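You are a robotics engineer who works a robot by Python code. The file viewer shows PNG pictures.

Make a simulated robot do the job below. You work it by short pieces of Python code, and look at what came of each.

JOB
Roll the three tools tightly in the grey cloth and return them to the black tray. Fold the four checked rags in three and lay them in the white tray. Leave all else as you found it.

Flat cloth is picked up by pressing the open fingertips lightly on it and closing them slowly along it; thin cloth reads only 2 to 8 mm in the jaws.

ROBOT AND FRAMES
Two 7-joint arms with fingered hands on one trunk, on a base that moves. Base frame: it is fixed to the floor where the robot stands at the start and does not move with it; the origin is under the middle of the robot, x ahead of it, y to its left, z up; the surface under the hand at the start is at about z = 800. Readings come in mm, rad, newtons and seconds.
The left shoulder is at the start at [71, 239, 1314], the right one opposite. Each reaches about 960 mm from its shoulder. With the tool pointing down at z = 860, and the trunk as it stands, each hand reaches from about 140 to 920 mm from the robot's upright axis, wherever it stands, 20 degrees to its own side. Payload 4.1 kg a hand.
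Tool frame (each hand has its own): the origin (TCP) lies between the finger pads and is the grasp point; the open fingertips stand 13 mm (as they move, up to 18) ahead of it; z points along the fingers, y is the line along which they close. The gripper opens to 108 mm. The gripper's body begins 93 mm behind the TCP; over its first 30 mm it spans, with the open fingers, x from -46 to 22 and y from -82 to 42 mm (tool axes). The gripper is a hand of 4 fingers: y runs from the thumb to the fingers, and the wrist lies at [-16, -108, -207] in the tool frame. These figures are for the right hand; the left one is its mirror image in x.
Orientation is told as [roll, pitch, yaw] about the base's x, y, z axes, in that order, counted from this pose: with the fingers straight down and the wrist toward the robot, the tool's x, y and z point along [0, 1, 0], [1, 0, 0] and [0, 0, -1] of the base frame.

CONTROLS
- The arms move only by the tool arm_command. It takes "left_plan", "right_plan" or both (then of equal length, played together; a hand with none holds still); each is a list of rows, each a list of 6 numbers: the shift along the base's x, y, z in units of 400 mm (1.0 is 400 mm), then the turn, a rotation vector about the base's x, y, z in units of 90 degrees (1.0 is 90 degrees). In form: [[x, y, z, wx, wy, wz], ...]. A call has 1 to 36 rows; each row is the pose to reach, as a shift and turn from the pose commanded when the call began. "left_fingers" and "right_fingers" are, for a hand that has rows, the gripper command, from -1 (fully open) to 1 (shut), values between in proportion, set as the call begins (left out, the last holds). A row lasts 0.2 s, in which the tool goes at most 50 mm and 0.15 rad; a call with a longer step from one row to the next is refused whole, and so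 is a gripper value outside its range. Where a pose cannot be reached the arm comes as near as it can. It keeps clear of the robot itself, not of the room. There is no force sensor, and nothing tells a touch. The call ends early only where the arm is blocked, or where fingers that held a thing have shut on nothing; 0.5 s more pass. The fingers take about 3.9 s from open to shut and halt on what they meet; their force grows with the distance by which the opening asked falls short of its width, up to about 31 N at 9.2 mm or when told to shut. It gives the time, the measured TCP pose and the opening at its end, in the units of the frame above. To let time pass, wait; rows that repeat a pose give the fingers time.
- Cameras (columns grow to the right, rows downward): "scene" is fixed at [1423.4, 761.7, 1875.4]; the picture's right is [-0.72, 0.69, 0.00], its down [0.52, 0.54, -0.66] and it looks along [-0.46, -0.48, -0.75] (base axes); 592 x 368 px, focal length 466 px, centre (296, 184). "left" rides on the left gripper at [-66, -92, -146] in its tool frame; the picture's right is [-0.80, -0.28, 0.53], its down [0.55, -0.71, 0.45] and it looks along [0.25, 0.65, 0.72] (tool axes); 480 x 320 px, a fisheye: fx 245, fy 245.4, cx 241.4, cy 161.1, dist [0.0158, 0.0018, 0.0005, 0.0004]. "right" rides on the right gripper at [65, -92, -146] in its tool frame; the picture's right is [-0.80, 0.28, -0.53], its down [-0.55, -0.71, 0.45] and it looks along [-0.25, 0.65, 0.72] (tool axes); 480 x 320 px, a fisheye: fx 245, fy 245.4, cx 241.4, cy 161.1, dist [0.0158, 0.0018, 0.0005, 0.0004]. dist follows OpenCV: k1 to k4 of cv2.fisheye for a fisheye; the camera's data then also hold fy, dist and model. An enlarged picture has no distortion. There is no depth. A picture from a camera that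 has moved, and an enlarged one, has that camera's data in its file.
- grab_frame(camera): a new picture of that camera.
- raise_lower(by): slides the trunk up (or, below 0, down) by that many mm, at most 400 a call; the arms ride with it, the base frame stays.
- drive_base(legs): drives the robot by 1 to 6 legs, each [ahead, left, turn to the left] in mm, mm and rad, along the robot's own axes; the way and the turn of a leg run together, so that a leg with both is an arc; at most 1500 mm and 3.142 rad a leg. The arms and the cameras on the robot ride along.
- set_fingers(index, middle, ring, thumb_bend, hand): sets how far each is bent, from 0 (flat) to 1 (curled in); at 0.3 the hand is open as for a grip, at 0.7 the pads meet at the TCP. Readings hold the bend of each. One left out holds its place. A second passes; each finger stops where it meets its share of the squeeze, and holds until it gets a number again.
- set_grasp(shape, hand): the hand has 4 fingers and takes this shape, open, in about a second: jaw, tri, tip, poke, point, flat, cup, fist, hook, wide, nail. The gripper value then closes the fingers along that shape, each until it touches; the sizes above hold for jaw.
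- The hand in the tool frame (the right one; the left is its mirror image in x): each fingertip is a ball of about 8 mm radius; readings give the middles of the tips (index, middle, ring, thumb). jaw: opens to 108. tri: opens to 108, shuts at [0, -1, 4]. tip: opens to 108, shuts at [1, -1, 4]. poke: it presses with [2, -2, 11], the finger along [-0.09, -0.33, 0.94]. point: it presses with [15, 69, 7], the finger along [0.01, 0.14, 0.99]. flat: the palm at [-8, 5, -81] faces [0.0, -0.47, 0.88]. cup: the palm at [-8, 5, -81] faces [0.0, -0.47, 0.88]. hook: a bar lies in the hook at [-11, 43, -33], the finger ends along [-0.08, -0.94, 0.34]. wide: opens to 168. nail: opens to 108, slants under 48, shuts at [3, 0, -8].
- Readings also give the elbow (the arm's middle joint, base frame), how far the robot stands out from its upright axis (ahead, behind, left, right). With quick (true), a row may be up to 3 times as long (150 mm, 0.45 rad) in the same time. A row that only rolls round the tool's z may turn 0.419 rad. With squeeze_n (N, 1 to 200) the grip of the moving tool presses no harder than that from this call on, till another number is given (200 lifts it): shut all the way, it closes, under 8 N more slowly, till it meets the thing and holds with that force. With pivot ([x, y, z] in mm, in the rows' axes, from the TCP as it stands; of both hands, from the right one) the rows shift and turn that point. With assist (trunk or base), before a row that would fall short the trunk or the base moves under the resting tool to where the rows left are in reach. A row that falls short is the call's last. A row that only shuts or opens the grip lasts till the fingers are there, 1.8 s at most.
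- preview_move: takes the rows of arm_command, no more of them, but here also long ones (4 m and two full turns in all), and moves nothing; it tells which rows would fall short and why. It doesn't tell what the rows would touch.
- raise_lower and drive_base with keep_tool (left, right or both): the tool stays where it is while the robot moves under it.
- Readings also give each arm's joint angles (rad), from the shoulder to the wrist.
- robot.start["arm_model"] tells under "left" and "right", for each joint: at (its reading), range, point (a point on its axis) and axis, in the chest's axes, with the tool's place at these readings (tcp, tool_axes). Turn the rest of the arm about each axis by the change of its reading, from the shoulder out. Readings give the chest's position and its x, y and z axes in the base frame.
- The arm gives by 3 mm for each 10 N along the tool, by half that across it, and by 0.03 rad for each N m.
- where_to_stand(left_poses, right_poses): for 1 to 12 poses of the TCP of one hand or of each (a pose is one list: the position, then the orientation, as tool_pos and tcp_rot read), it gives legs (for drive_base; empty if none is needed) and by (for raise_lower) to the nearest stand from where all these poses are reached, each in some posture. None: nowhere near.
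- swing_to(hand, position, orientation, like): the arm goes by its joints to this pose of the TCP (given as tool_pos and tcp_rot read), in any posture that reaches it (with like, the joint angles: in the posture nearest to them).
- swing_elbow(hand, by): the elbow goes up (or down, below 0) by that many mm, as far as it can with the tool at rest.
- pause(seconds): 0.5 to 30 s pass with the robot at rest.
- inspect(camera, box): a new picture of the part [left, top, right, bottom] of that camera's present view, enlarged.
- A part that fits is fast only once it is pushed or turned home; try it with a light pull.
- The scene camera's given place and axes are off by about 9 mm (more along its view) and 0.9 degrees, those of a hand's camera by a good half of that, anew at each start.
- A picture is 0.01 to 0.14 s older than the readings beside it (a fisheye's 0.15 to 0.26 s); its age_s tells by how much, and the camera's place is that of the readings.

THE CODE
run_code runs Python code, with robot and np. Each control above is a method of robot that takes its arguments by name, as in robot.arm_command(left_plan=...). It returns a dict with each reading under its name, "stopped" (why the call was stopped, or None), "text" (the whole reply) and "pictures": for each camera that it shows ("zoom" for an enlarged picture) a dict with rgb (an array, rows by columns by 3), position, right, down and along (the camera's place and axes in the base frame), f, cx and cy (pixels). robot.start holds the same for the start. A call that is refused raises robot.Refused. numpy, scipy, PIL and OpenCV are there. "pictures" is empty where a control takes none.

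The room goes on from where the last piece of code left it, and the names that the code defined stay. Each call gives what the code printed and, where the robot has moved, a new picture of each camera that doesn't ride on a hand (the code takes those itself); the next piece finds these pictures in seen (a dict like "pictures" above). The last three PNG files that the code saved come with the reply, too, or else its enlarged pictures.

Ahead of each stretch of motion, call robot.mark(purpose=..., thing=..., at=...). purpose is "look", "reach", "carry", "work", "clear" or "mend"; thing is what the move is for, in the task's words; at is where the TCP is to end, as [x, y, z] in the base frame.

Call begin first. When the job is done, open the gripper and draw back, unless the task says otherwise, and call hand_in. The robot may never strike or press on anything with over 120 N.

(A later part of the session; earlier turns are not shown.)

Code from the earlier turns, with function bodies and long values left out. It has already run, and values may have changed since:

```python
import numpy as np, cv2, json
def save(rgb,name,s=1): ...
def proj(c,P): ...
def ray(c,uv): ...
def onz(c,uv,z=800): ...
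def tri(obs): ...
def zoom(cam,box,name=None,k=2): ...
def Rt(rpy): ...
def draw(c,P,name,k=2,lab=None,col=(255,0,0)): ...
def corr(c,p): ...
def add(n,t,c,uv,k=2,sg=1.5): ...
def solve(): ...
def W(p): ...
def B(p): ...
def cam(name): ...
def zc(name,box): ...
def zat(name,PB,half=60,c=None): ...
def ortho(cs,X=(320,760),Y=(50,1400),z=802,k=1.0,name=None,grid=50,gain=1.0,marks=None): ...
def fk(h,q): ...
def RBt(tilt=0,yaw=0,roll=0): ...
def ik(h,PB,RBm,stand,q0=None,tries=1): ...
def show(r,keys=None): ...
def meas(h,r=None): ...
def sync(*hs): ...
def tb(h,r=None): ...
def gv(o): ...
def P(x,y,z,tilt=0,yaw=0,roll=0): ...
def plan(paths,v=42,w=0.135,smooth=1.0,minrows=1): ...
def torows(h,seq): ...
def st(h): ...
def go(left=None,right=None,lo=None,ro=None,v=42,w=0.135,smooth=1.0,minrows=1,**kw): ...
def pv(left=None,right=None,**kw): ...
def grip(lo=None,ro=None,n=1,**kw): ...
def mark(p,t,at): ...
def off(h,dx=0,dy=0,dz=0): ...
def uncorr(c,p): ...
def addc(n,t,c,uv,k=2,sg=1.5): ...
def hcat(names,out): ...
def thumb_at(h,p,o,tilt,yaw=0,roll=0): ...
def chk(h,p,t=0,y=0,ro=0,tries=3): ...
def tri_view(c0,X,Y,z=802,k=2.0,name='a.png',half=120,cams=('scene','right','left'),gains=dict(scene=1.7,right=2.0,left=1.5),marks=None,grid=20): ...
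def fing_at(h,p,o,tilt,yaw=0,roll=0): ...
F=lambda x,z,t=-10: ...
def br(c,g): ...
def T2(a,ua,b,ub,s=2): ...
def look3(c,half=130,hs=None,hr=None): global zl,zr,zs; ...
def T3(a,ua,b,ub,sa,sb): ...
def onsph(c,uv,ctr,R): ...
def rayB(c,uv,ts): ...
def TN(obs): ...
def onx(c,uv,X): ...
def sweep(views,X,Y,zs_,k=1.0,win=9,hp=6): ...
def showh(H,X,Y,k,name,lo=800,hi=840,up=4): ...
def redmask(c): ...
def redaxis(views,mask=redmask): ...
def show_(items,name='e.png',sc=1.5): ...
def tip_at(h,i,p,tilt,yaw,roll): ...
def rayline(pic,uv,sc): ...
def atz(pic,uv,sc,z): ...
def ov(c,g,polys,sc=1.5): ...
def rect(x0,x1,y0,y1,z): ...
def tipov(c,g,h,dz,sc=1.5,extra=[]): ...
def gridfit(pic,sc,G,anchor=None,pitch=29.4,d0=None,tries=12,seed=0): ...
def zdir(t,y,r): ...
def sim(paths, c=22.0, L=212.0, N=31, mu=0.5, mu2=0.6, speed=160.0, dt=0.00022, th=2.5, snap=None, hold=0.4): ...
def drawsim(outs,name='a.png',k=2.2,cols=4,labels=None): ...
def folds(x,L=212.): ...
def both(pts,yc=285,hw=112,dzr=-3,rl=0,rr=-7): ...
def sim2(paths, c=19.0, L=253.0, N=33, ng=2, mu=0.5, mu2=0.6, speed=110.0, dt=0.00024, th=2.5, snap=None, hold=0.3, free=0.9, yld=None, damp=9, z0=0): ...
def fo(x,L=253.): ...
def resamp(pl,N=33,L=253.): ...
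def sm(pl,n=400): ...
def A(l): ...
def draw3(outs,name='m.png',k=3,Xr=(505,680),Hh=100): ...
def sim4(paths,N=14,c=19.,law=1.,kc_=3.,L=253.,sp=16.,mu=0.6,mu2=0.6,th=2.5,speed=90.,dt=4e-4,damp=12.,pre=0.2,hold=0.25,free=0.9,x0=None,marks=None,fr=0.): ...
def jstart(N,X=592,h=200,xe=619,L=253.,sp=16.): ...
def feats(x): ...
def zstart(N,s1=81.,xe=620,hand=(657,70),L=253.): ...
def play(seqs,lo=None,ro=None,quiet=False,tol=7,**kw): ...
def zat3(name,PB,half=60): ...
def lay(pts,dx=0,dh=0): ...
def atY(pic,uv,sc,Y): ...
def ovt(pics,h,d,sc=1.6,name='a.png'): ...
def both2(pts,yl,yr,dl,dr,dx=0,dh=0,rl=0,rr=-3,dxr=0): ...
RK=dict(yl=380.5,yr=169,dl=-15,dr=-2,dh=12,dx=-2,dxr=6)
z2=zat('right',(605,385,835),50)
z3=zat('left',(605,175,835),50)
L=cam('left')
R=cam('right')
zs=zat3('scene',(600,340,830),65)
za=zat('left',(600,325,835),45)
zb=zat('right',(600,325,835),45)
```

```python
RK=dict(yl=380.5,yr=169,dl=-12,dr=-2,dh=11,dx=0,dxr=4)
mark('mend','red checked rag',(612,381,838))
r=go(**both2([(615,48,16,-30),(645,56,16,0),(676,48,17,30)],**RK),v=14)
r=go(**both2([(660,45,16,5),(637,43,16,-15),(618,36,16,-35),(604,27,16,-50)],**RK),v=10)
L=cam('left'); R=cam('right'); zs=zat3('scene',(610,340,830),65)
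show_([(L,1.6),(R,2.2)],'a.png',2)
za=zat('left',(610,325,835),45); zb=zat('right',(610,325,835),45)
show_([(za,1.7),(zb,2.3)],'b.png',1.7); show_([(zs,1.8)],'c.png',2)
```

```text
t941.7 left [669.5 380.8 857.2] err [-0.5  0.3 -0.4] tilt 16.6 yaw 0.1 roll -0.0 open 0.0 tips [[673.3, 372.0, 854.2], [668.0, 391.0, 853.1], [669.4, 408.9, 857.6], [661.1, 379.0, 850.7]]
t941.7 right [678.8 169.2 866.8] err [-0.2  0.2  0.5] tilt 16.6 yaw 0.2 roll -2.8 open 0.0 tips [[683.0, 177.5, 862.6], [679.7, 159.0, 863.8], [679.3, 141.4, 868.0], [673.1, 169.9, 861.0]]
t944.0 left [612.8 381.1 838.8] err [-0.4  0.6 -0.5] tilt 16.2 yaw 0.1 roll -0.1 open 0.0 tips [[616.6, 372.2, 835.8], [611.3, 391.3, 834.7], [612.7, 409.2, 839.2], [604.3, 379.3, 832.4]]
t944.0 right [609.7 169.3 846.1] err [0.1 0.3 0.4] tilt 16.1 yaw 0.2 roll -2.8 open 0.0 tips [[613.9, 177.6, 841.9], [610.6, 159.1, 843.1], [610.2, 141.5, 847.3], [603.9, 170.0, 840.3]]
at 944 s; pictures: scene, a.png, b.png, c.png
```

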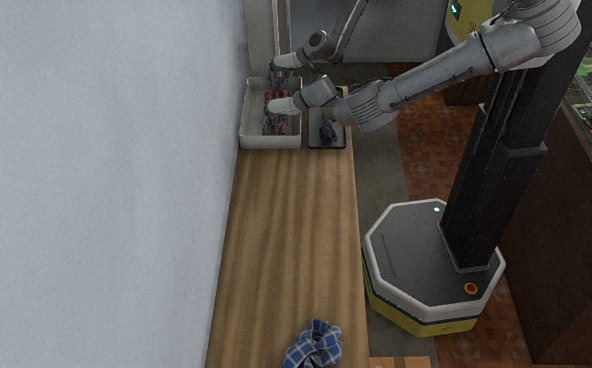

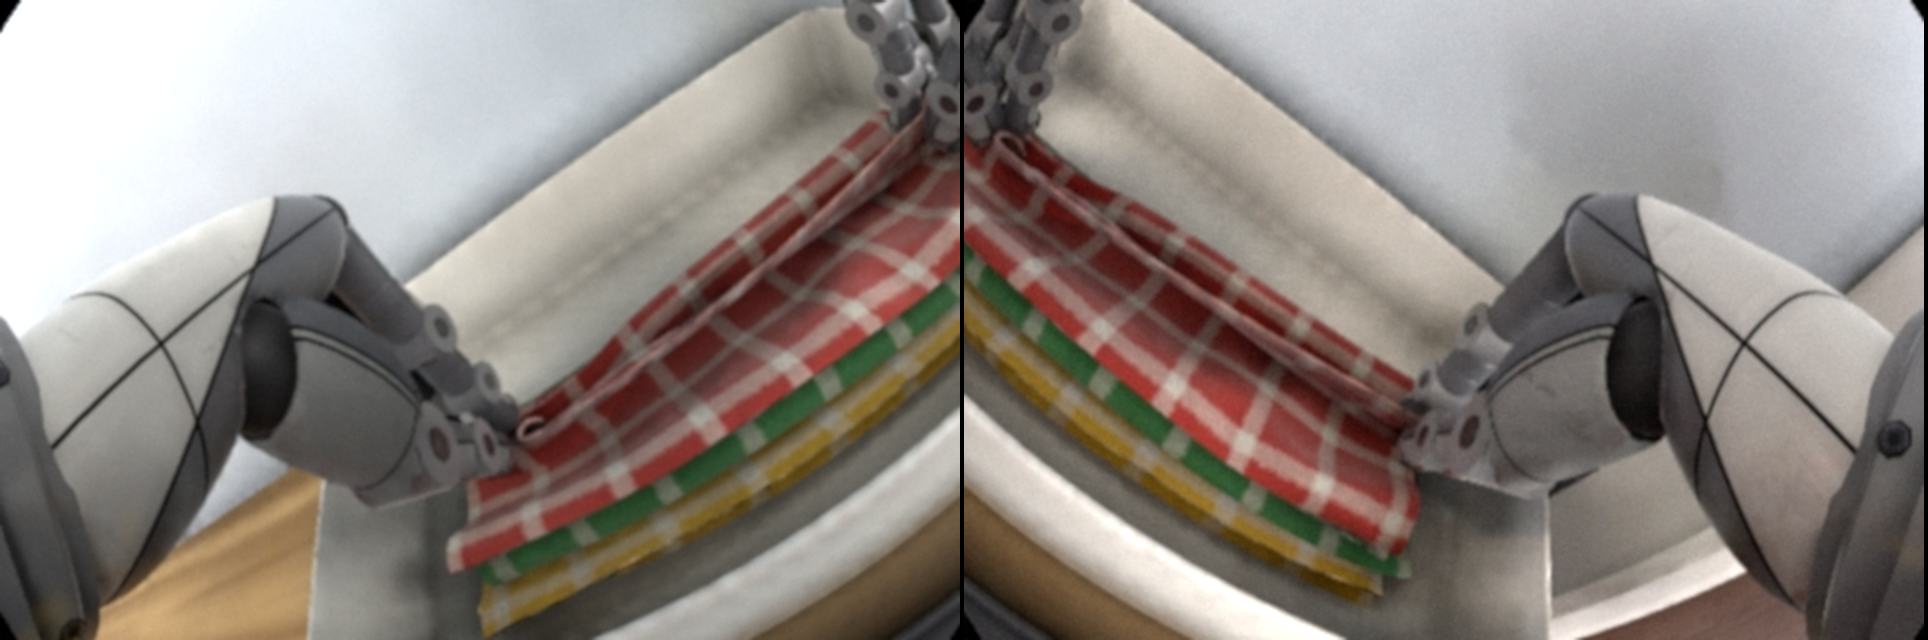

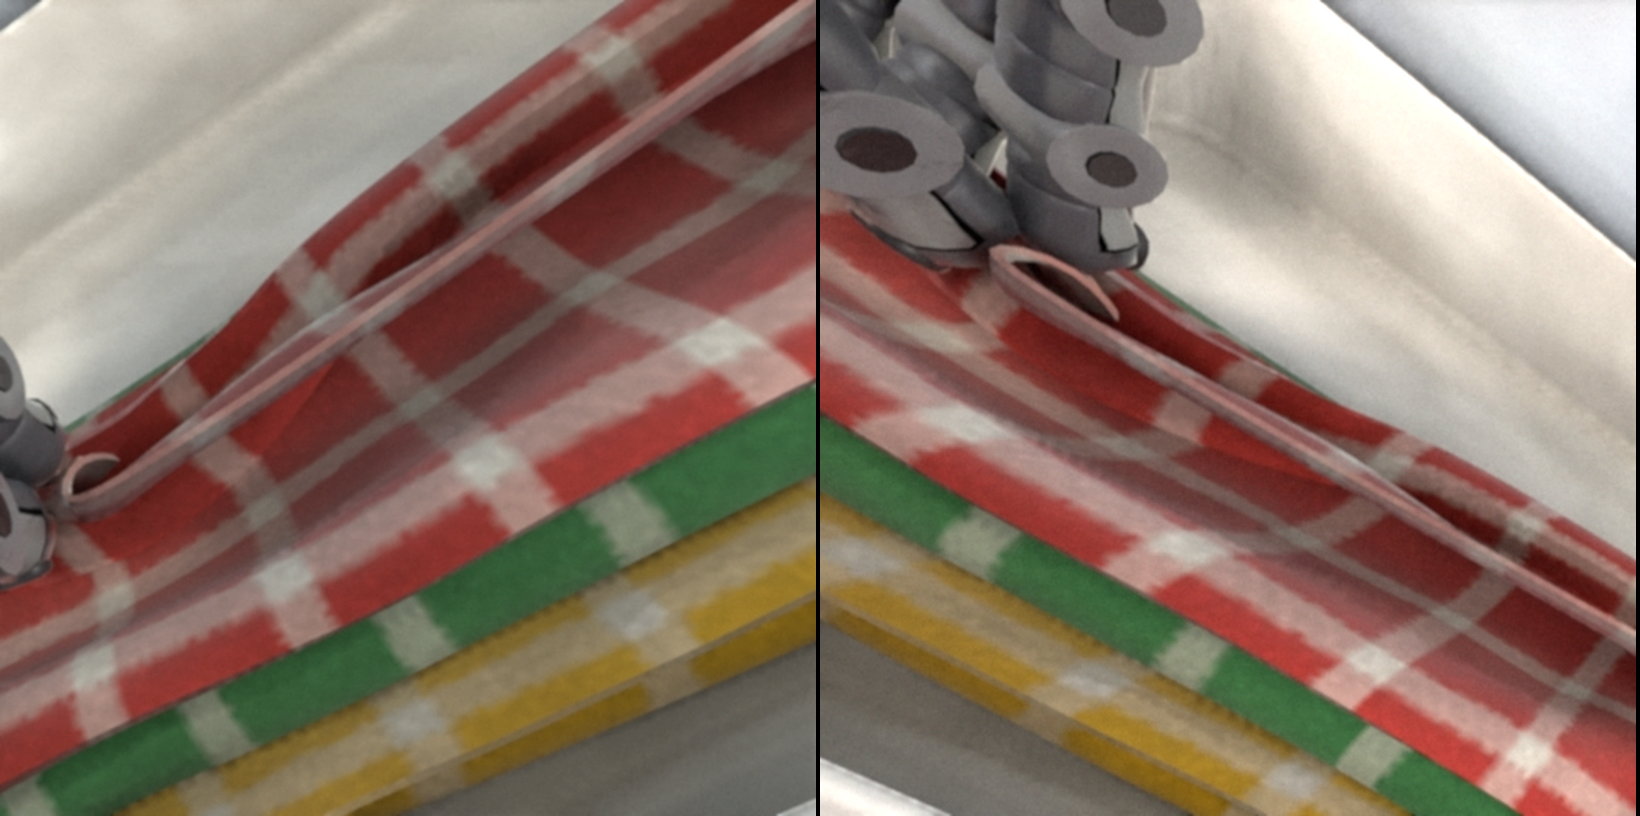

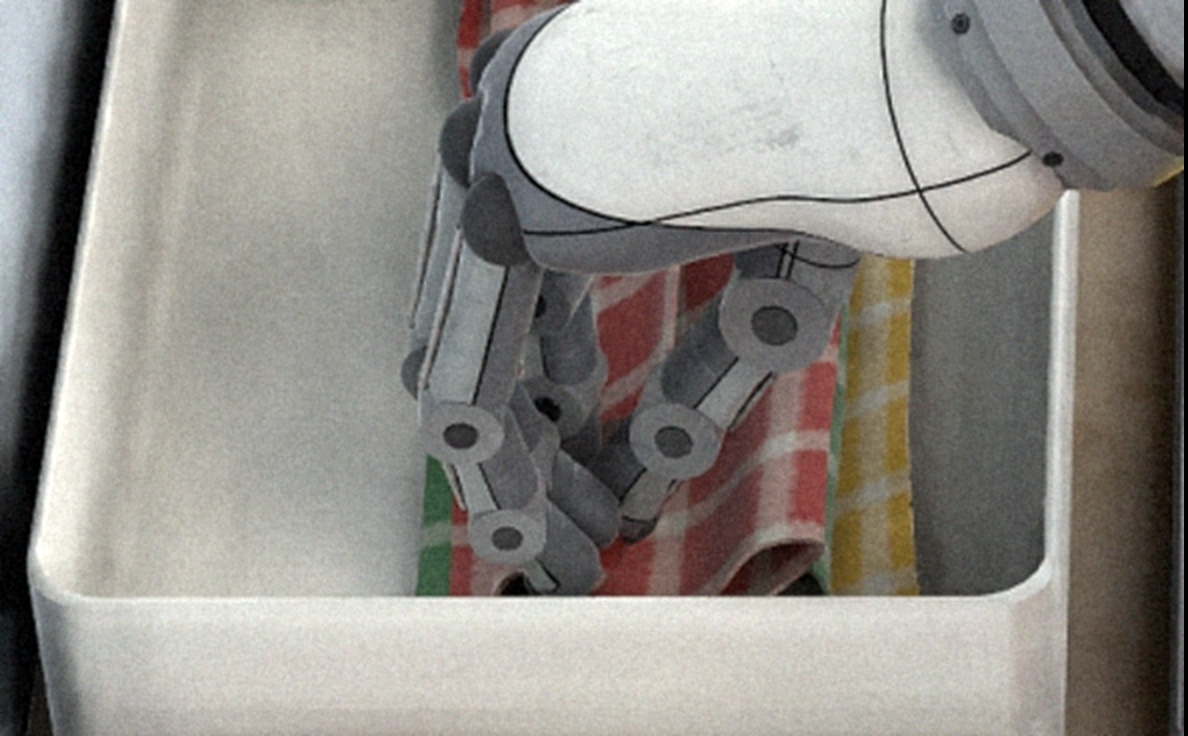

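```python
mark('clear','red checked rag',(600,388,945))
r=grip(lo=20,ro=20)
r=go(left=[P(611,381,875,15,0,0),P(600,388,945,6,0,0)],right=[P(608,169,882,15,0,-3),P(596,178,945,6,0,-3)],v=30)
L=cam('left'); R=cam('right')
show_([(L,1.6),(R,2.2)],'a.png',2)
o1=ortho([L],(500,730),(110,460),z=825,k=2.5,name='o1.png',gain=1.6)
z2=zat('right',(605,385,825),55); z3=zat('left',(605,175,825),55); zs=zat('scene',(605,350,825),60)
show_([(zs,1.8),(z2,2.3),(z3,1.7)],'b.png',1.2)
```

```text
t945.9 left [612.9 384.2 839.1] err [-0.3  3.7 -0.2] tilt 16.2 yaw 0.0 roll 0.1 open 21.6 tips [[631.3, 374.8, 840.6], [631.1, 394.5, 840.2], [630.3, 411.8, 844.1], [594.9, 385.1, 831.1]]
t945.9 right [609.8 170.7 846.7] err [0.3 1.7 1. ] tilt 16.1 yaw 0.1 roll -2.7 open 21.3 tips [[627.9, 179.5, 847.4], [628.1, 160.5, 848.6], [627.5, 143.1, 852.6], [592.4, 169.7, 839.3]]
t947.2 left [599.1 391.4 945.2] err [-0.9  3.4  0.2] tilt 6.0 yaw 0.0 roll 0.1 open 21.6 tips [[617.5, 381.9, 943.4], [617.2, 401.6, 943.1], [617.1, 419.0, 947.1], [580.0, 392.3, 940.5]]
t947.2 right [596.  179.3 946. ] err [0.  1.3 1. ] tilt 5.9 yaw 0.0 roll -2.8 open 21.3 tips [[614.0, 188.1, 943.5], [614.4, 169.0, 944.7], [614.4, 151.7, 948.8], [577.6, 178.2, 941.8]]
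at 947 s; pictures: scene, a.png, o1.png, b.png
```

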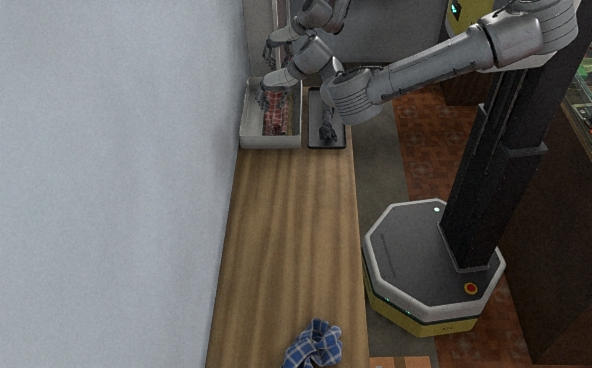

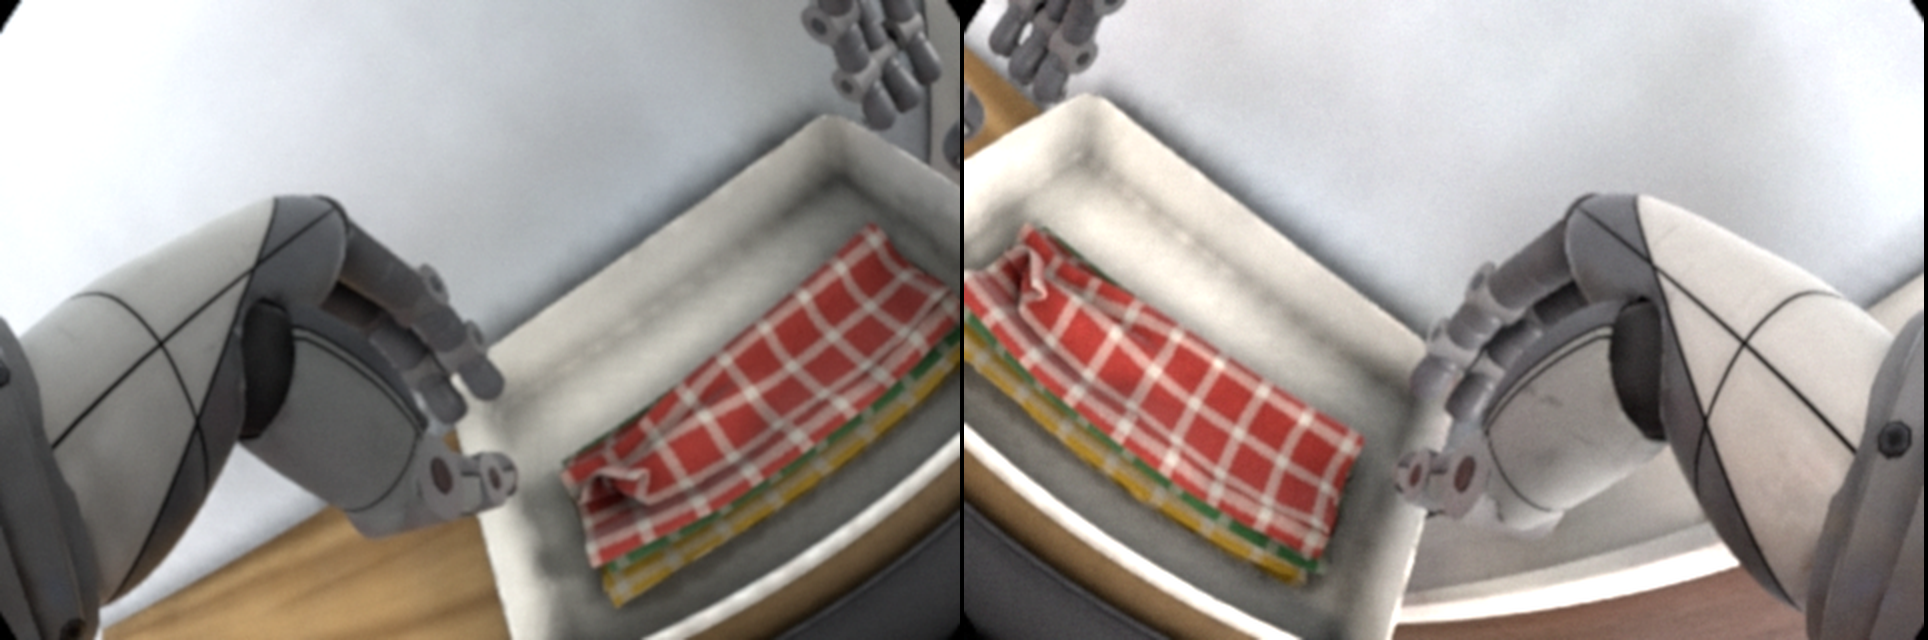

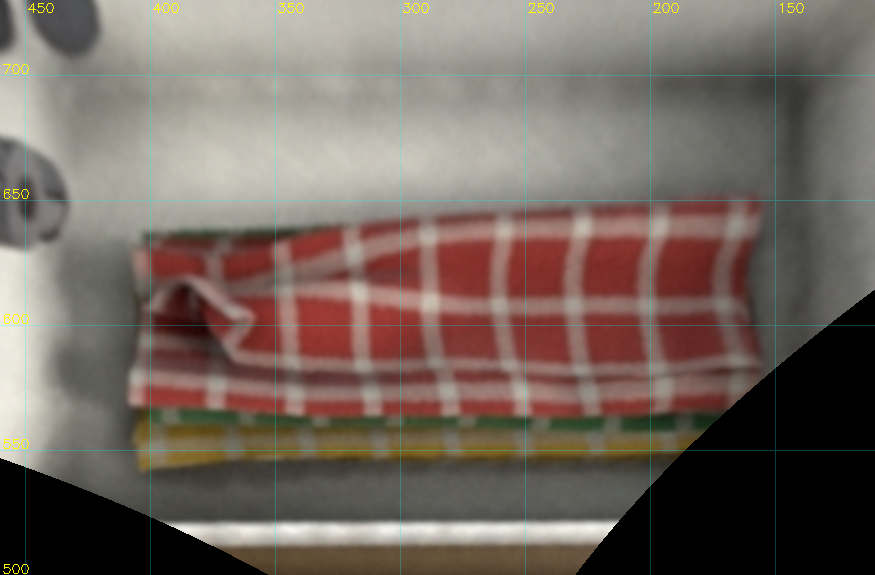

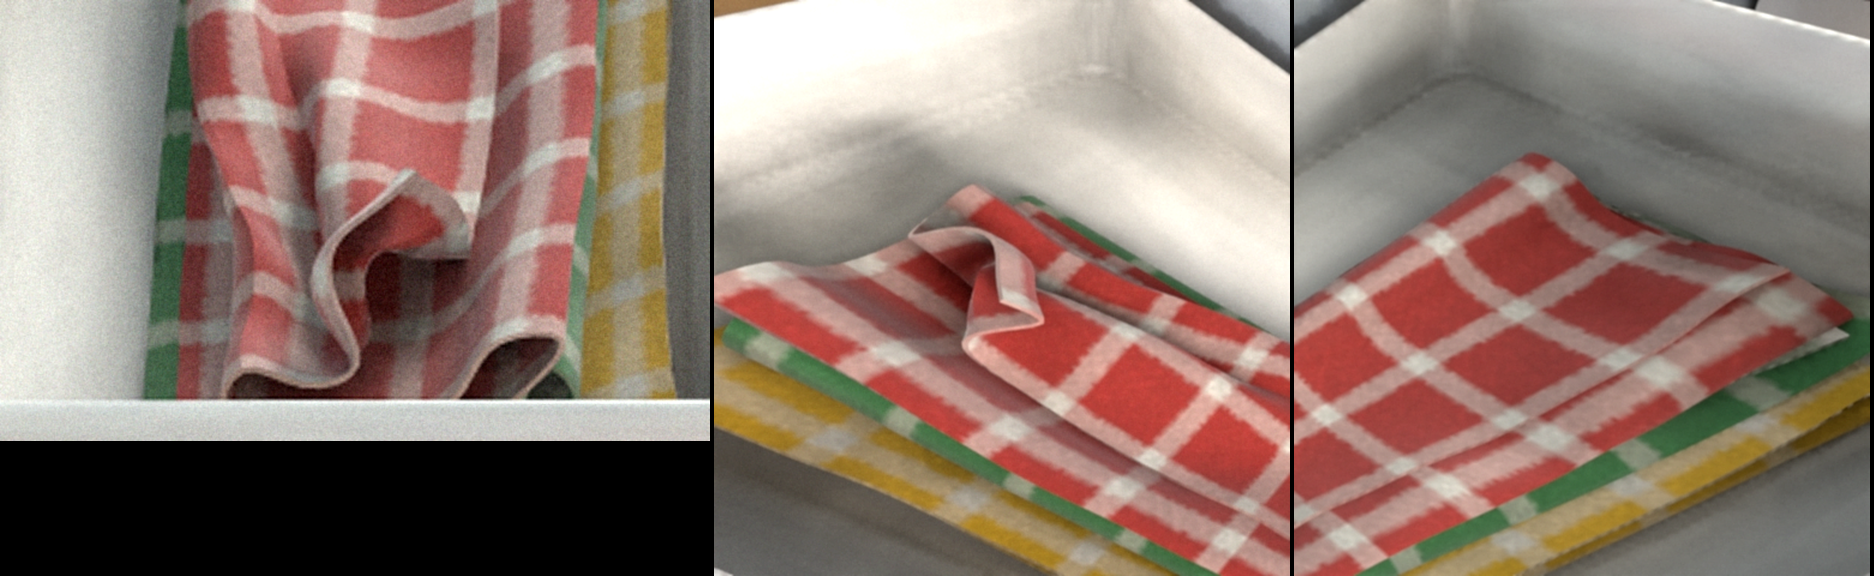

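```python
sync('left','right')
c_=(603,378,835)
za=zat('left',c_,38); zb=zat('right',c_,38); zs=zat('scene',c_,38)
show_([(za,1.7),(zb,2.3)],'a.png',1.8); show_([(zs,1.8)],'b.png',1.8)
```

```text
at 947 s; pictures: a.png, b.png
```

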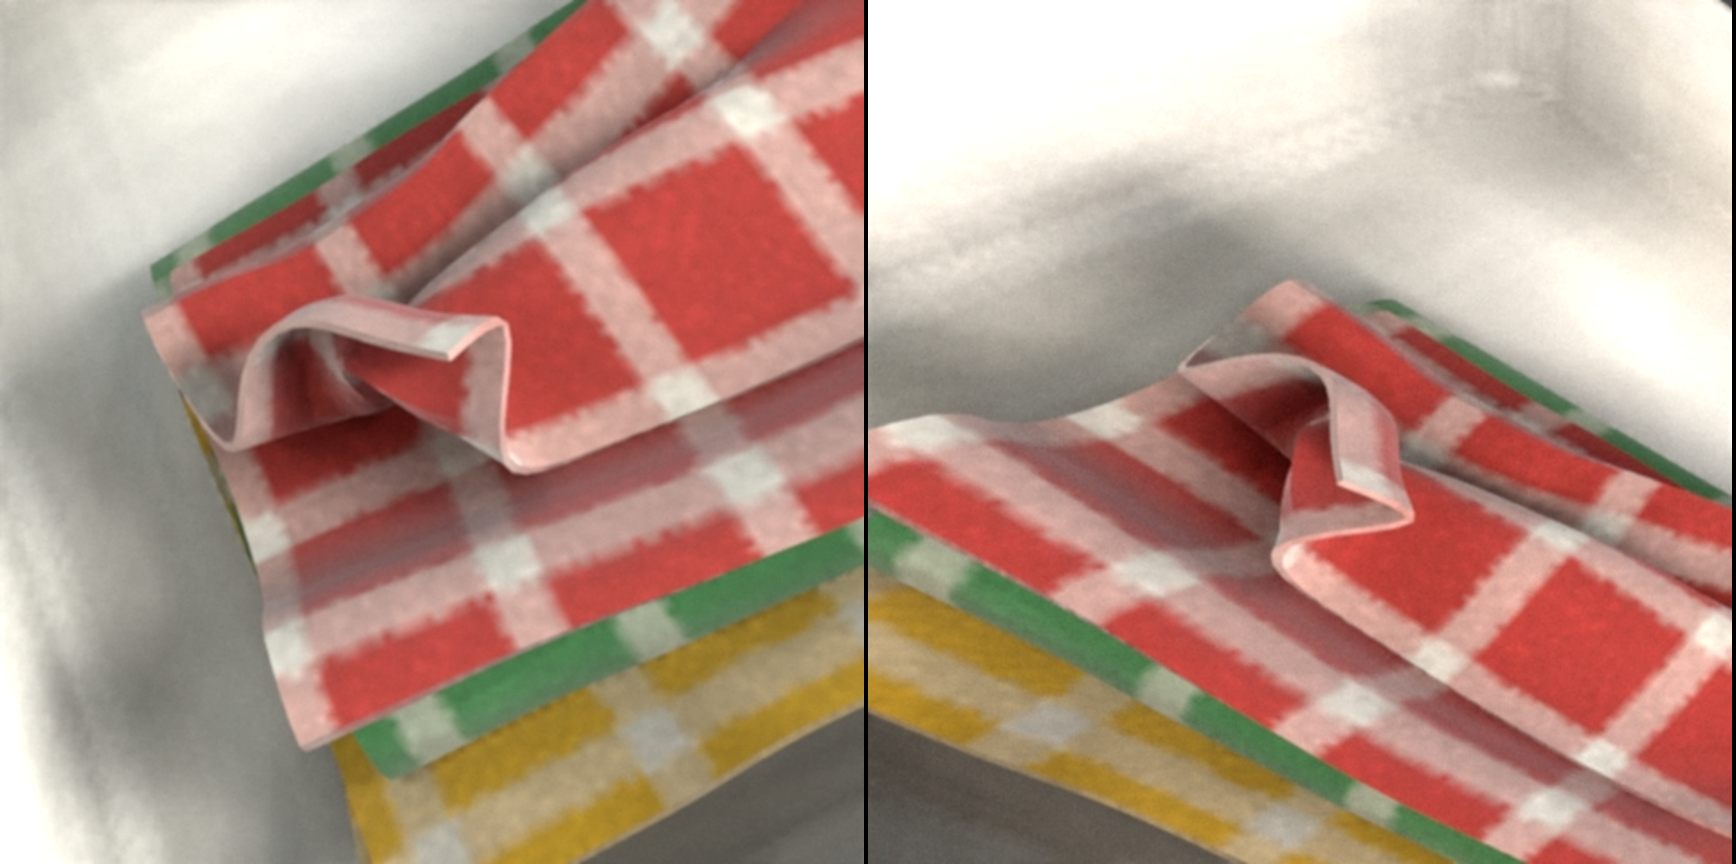

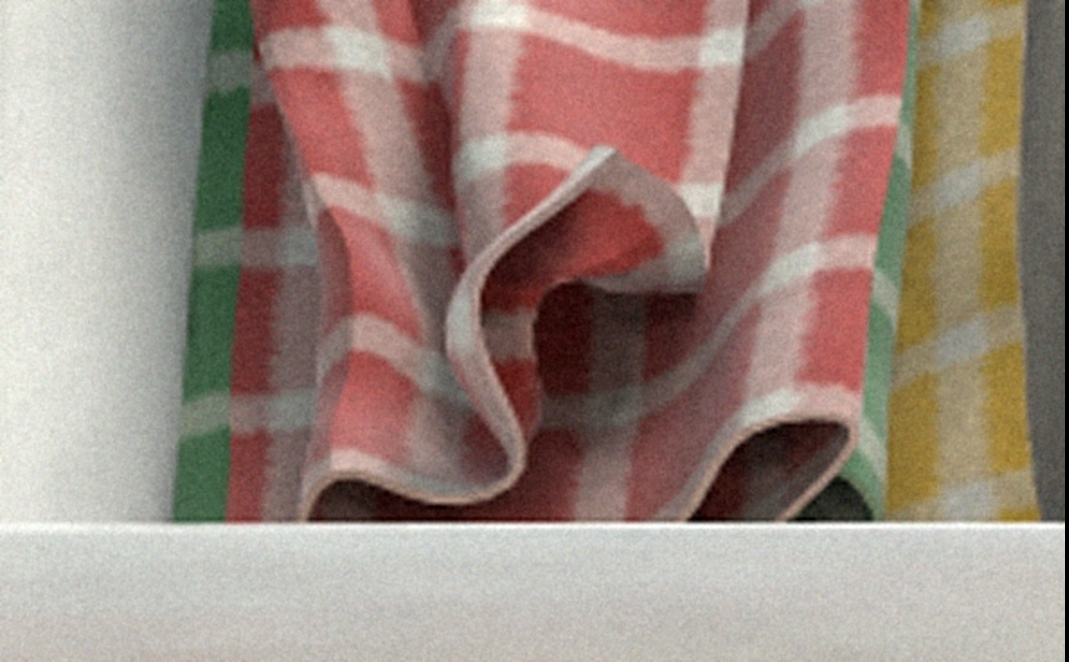

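```python
s=1.8
pp={'tip':((450,358),(1338,484),(608,147)),'kinkT':((520,470),(1278,558),(708,280)),'sideTop':((305,322),(1315,368),(468,300)),'sideLow':((228,450),(1182,368),(520,470)),'fold2':((146,316),(1288,281),(335,468)),'r1c2':((548,213),(1560,533),(485,158)),'r0c2':((680,392),(1440,660),(698,205)),'fold1':((303,748),None,(855,425))}
for k,(a,b,c) in pp.items():
    o=[(za,a,s),(zs,c,s)]+([(zb,(b[0]-868,b[1]),s)] if b else []); print(k,TN(o))
print('kink2',T3(za,(505,320),zb,(1412-868,517),s,s))
```

```text
tip (array([593.4, 363.3, 847.3]), array([0.4, 1.7, 1.6]))
kinkT (array([584.1, 365.8, 830. ]), array([0.4, 0.2, 0.4]))
sideTop (array([609.5, 381.7, 841.1]), array([1.6, 0.9, 1.8]))
sideLow (array([603.6, 399.5, 830.3]), array([0.9, 0.5, 1. ]))
fold2 (array([624.6, 402.8, 833.8]), array([0.9, 0.4, 1.3]))
r1c2 (array([611.1, 345.5, 830.6]), array([0.2, 0.4, 0.5]))
r0c2 (array([586.3, 343.4, 821.4]), array([0.4, 0.5, 0.8]))
fold1 (array([564. , 402.7, 840.6]), array([0.6, 0.6]))
kink2 (array([596.2, 356.2, 841.1]), 0.6)
at 947 s; pictures: none, as the robot has not moved
```

```python
o_=(0,22,-22); off=RBt(*o_)@np.array([27.9,0.7,0.6]); print(off)
rp=lambda x,y,z: P(*(np.array([x,y,z])-off),*o_)
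pa=[rp(606,352,885),rp(604,342,850)]; pb=[rp(603,343,837),rp(599,362,838),rp(592,385,842),rp(585,403,841),rp(585,405,875)]
pv(left=pa+pb)
mark('mend','red checked rag',tuple(pb[-2][0].round()))
r=go(left=pa,lo=0,v=18)
r=go(left=pb,v=9)
za=zat('left',c_,42); zb=zat('right',c_,42); zs=zat('scene',c_,42)
show_([(za,1.7),(zb,2.3),(zs,1.8)],'a.png',1.2)
```

```text
[ -8.96  24.04 -11.01]
every row is in reach
left fingertips at the last pose, as now bent (base frame): [[702.0, -167.0, 885.0], [709.0, -151.0, 878.0], [716.0, -134.0, 875.0], [672.0, -144.0, 882.0]]
t949.3 left [612.6 317.2 860.6] err [-0.3 -0.8 -0.4] tilt -0.2 yaw 21.8 roll -21.8 open 0.0 tips [[620.1, 309.1, 860.7], [613.2, 325.7, 853.1], [606.3, 342.8, 849.6], [607.4, 312.8, 857.8]]
t952.6 left [594.  380.5 886.1] err [ 0.1 -0.5  0.1] tilt -0.1 yaw 21.8 roll -21.8 open 0.0 tips [[602.4, 373.0, 885.7], [594.1, 388.7, 878.9], [587.7, 406.1, 875.1], [589.3, 377.0, 884.3]]
at 953 s; pictures: scene, a.png
```

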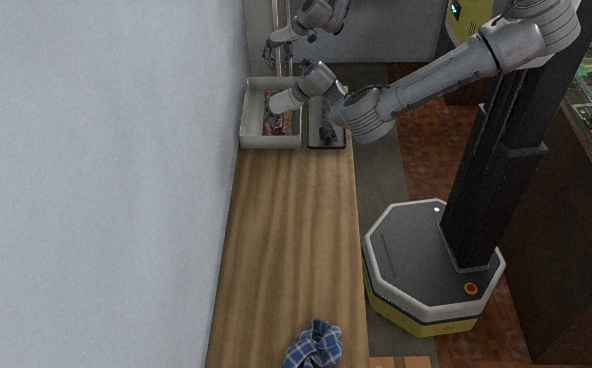

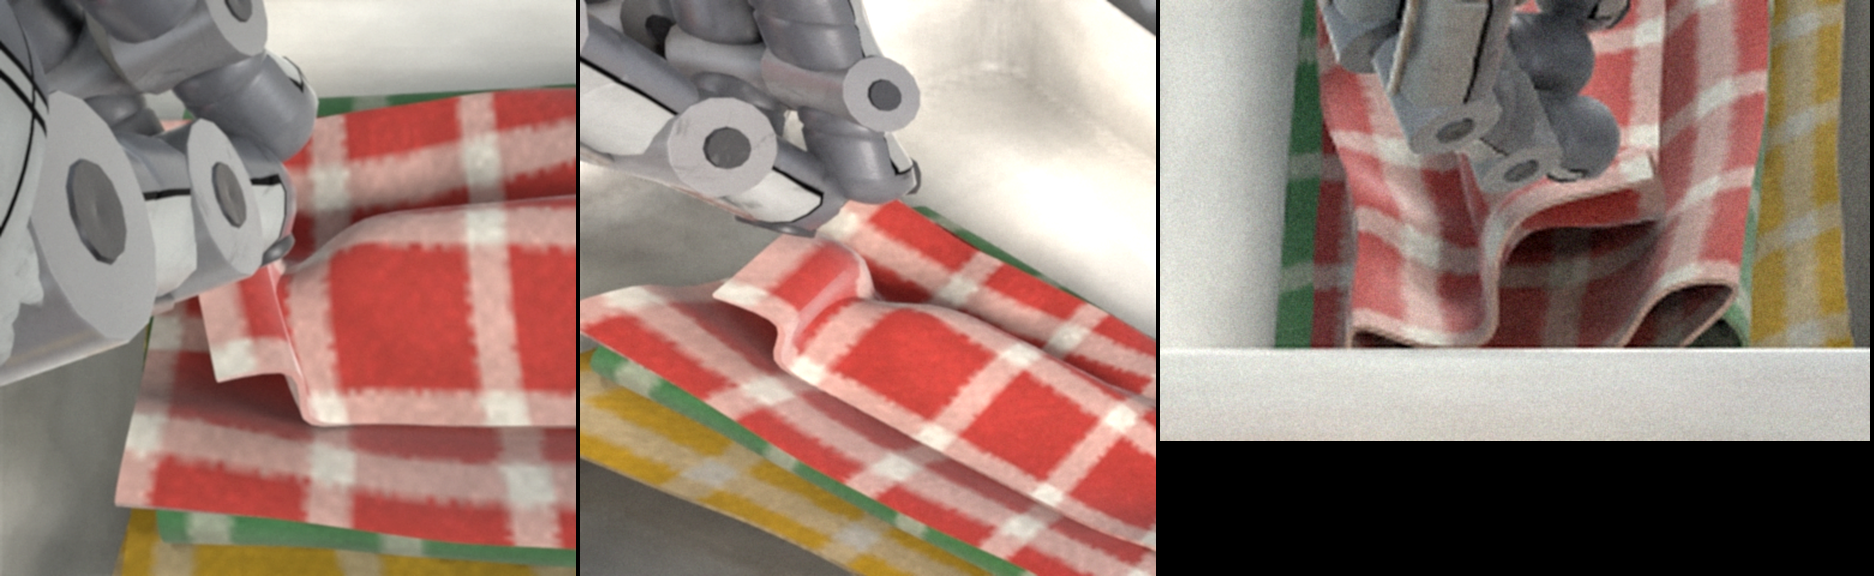

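```python
s=1.2
print('tip',TN([(za,(218,381),s),(zb,(132,293),s),(zs,(492,177),s)]))
print('kink',TN([(za,(310,423),s),(zb,(198,365),s),(zs,(497,217),s)]))
print('step',T3(za,(290,372),zb,(200,320),s,s))
print('r1c2',T3(za,(486,225),zb,(440,352),s,s))
print('side',T3(zb,(215,235),zs,(335,228),s,s), atY(zs,(335,335),s,401))
```

```text
tip (array([578.2, 384.7, 848.8]), array([0.2, 0.5, 0.4]))
kink (array([578.3, 374.1, 829.9]), array([0.1, 0.9, 0.9]))
step (array([580.9, 374.8, 845.3]), 0.0)
r1c2 (array([609.8, 345.6, 831.2]), 0.4)
side (array([603.4, 392.3, 842.9]), 2.3) [604.7 401.  827.5]
at 953 s; pictures: none, as the robot has not moved
```

```python
off=off+[2.6,1.0,0]
pb=[rp(589,381,864),rp(588,383,848),rp(586,394,839),rp(583,404,838),rp(584,404,880)]
r=go(left=pb,v=[12,9,6,6,14])
za=zat('left',c_,42); zb=zat('right',c_,42); zs=zat('scene',c_,42)
show_([(za,1.7),(zb,2.3),(zs,1.8)],'a.png',1.2)
```

```text
t955.6 left [590.1 379.1 890.6] err [-0.3  0.1 -0.4] tilt -0.1 yaw 21.9 roll -21.8 open 0.0 tips [[597.5, 372.2, 889.2], [590.7, 386.4, 883.2], [583.7, 404.6, 879.6], [586.3, 374.0, 888.7]]
at 956 s; pictures: scene, a.png
```

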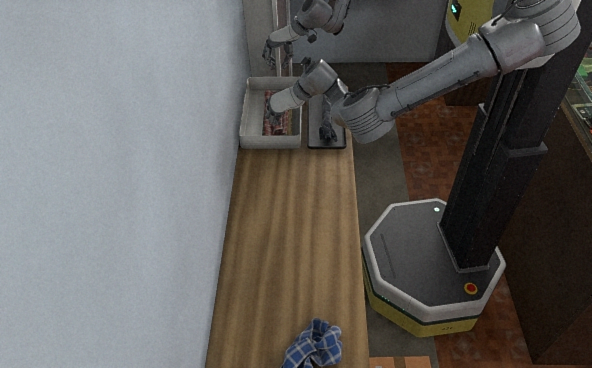

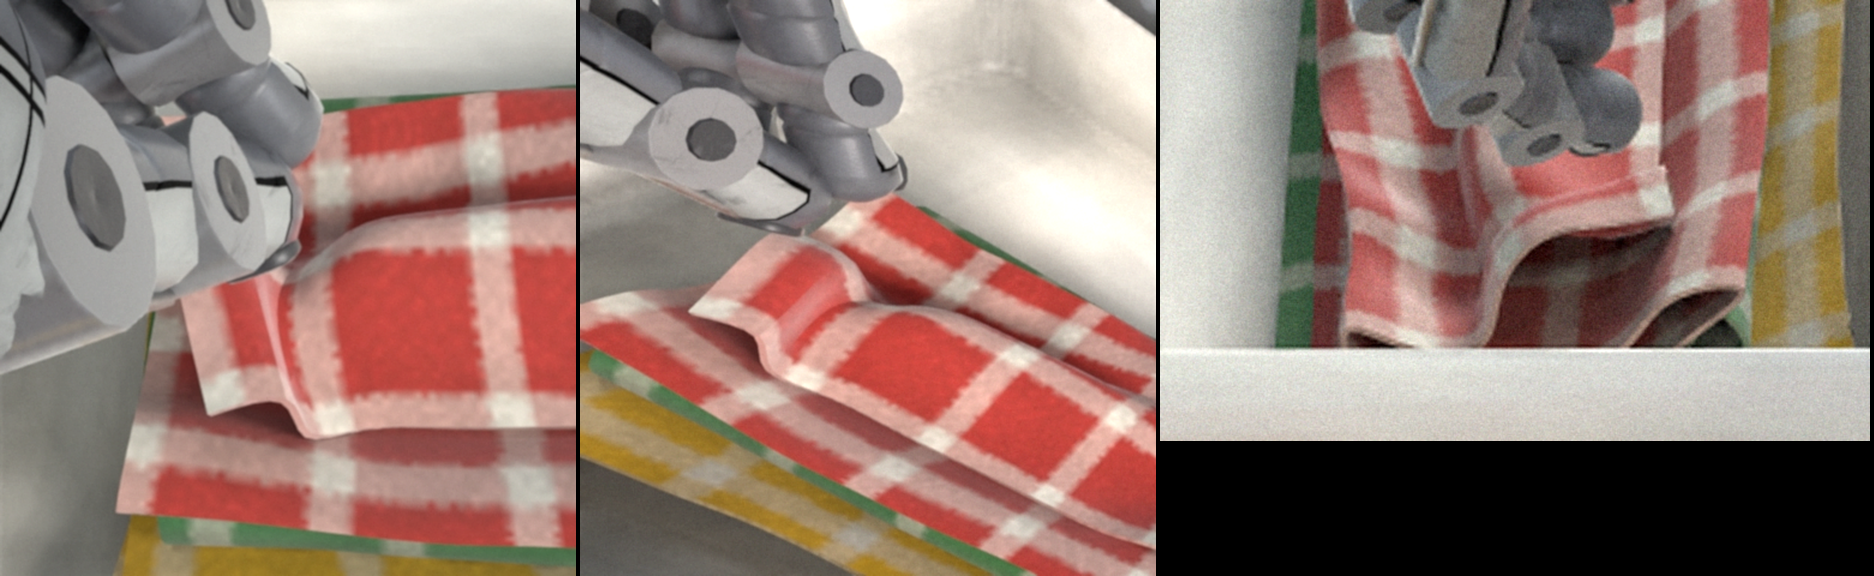

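```python
zb_=zat('scene',(470,1090,825),75)
kw=dict(left=[P(580,420,950,0,15,-12),P(540,620,965,2,5,0),P(490,930,960,2,0,0),P(470,1110,935,2,0,0)],right=[P(590,190,955,6,1,-1),P(560,260,975,5,6,10),P(505,400,992,2,16,32),P(480,510,990,0,25,58)])
pv(**kw)
mark('reach','blue checked rag',(470,1110,935))
r=go(**kw,lo=32,ro=30,v=44)
L=cam('left'); zl=zat('left',(470,1100,825),80)
show_([(L,1.6),(zl,1.6)],'a.png',1.9)
show_([(zb_,1.7)],'b.png',2.6)
zr=zat3('right',(470,1100,825),80); show_([(zr,2.2)],'c.png',2)
```

```text
every row is in reach
left fingertips at the last pose, as now bent (base frame): [[1115.0, 442.0, 930.0], [1126.0, 456.0, 931.0], [1140.0, 469.0, 935.0], [1112.0, 455.0, 931.0]]
right fingertips at the last pose, as now bent (base frame): [[720.0, 23.0, 995.0], [716.0, 13.0, 979.0], [712.0, 1.0, 966.0], [683.0, 30.0, 987.0]]
t960.5 left [ 470.7 1110.3  933.7] err [ 0.7  0.3 -1.3] tilt 1.7 yaw 0.0 roll 0.2 open 30.3 tips [[494.6, 1101.6, 929.0], [494.5, 1119.4, 929.8], [493.8, 1138.6, 934.6], [445.9, 1112.5, 929.8]]
t960.5 right [480.3 510.9 989.7] err [ 0.3  0.9 -0.3] tilt -0.1 yaw 24.9 roll 57.7 open 30.0 tips [[497.3, 527.9, 995.2], [502.6, 519.6, 979.0], [507.3, 507.0, 965.5], [457.6, 502.9, 987.6]]
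at 961 s; pictures: scene, a.png, b.png, c.png
```

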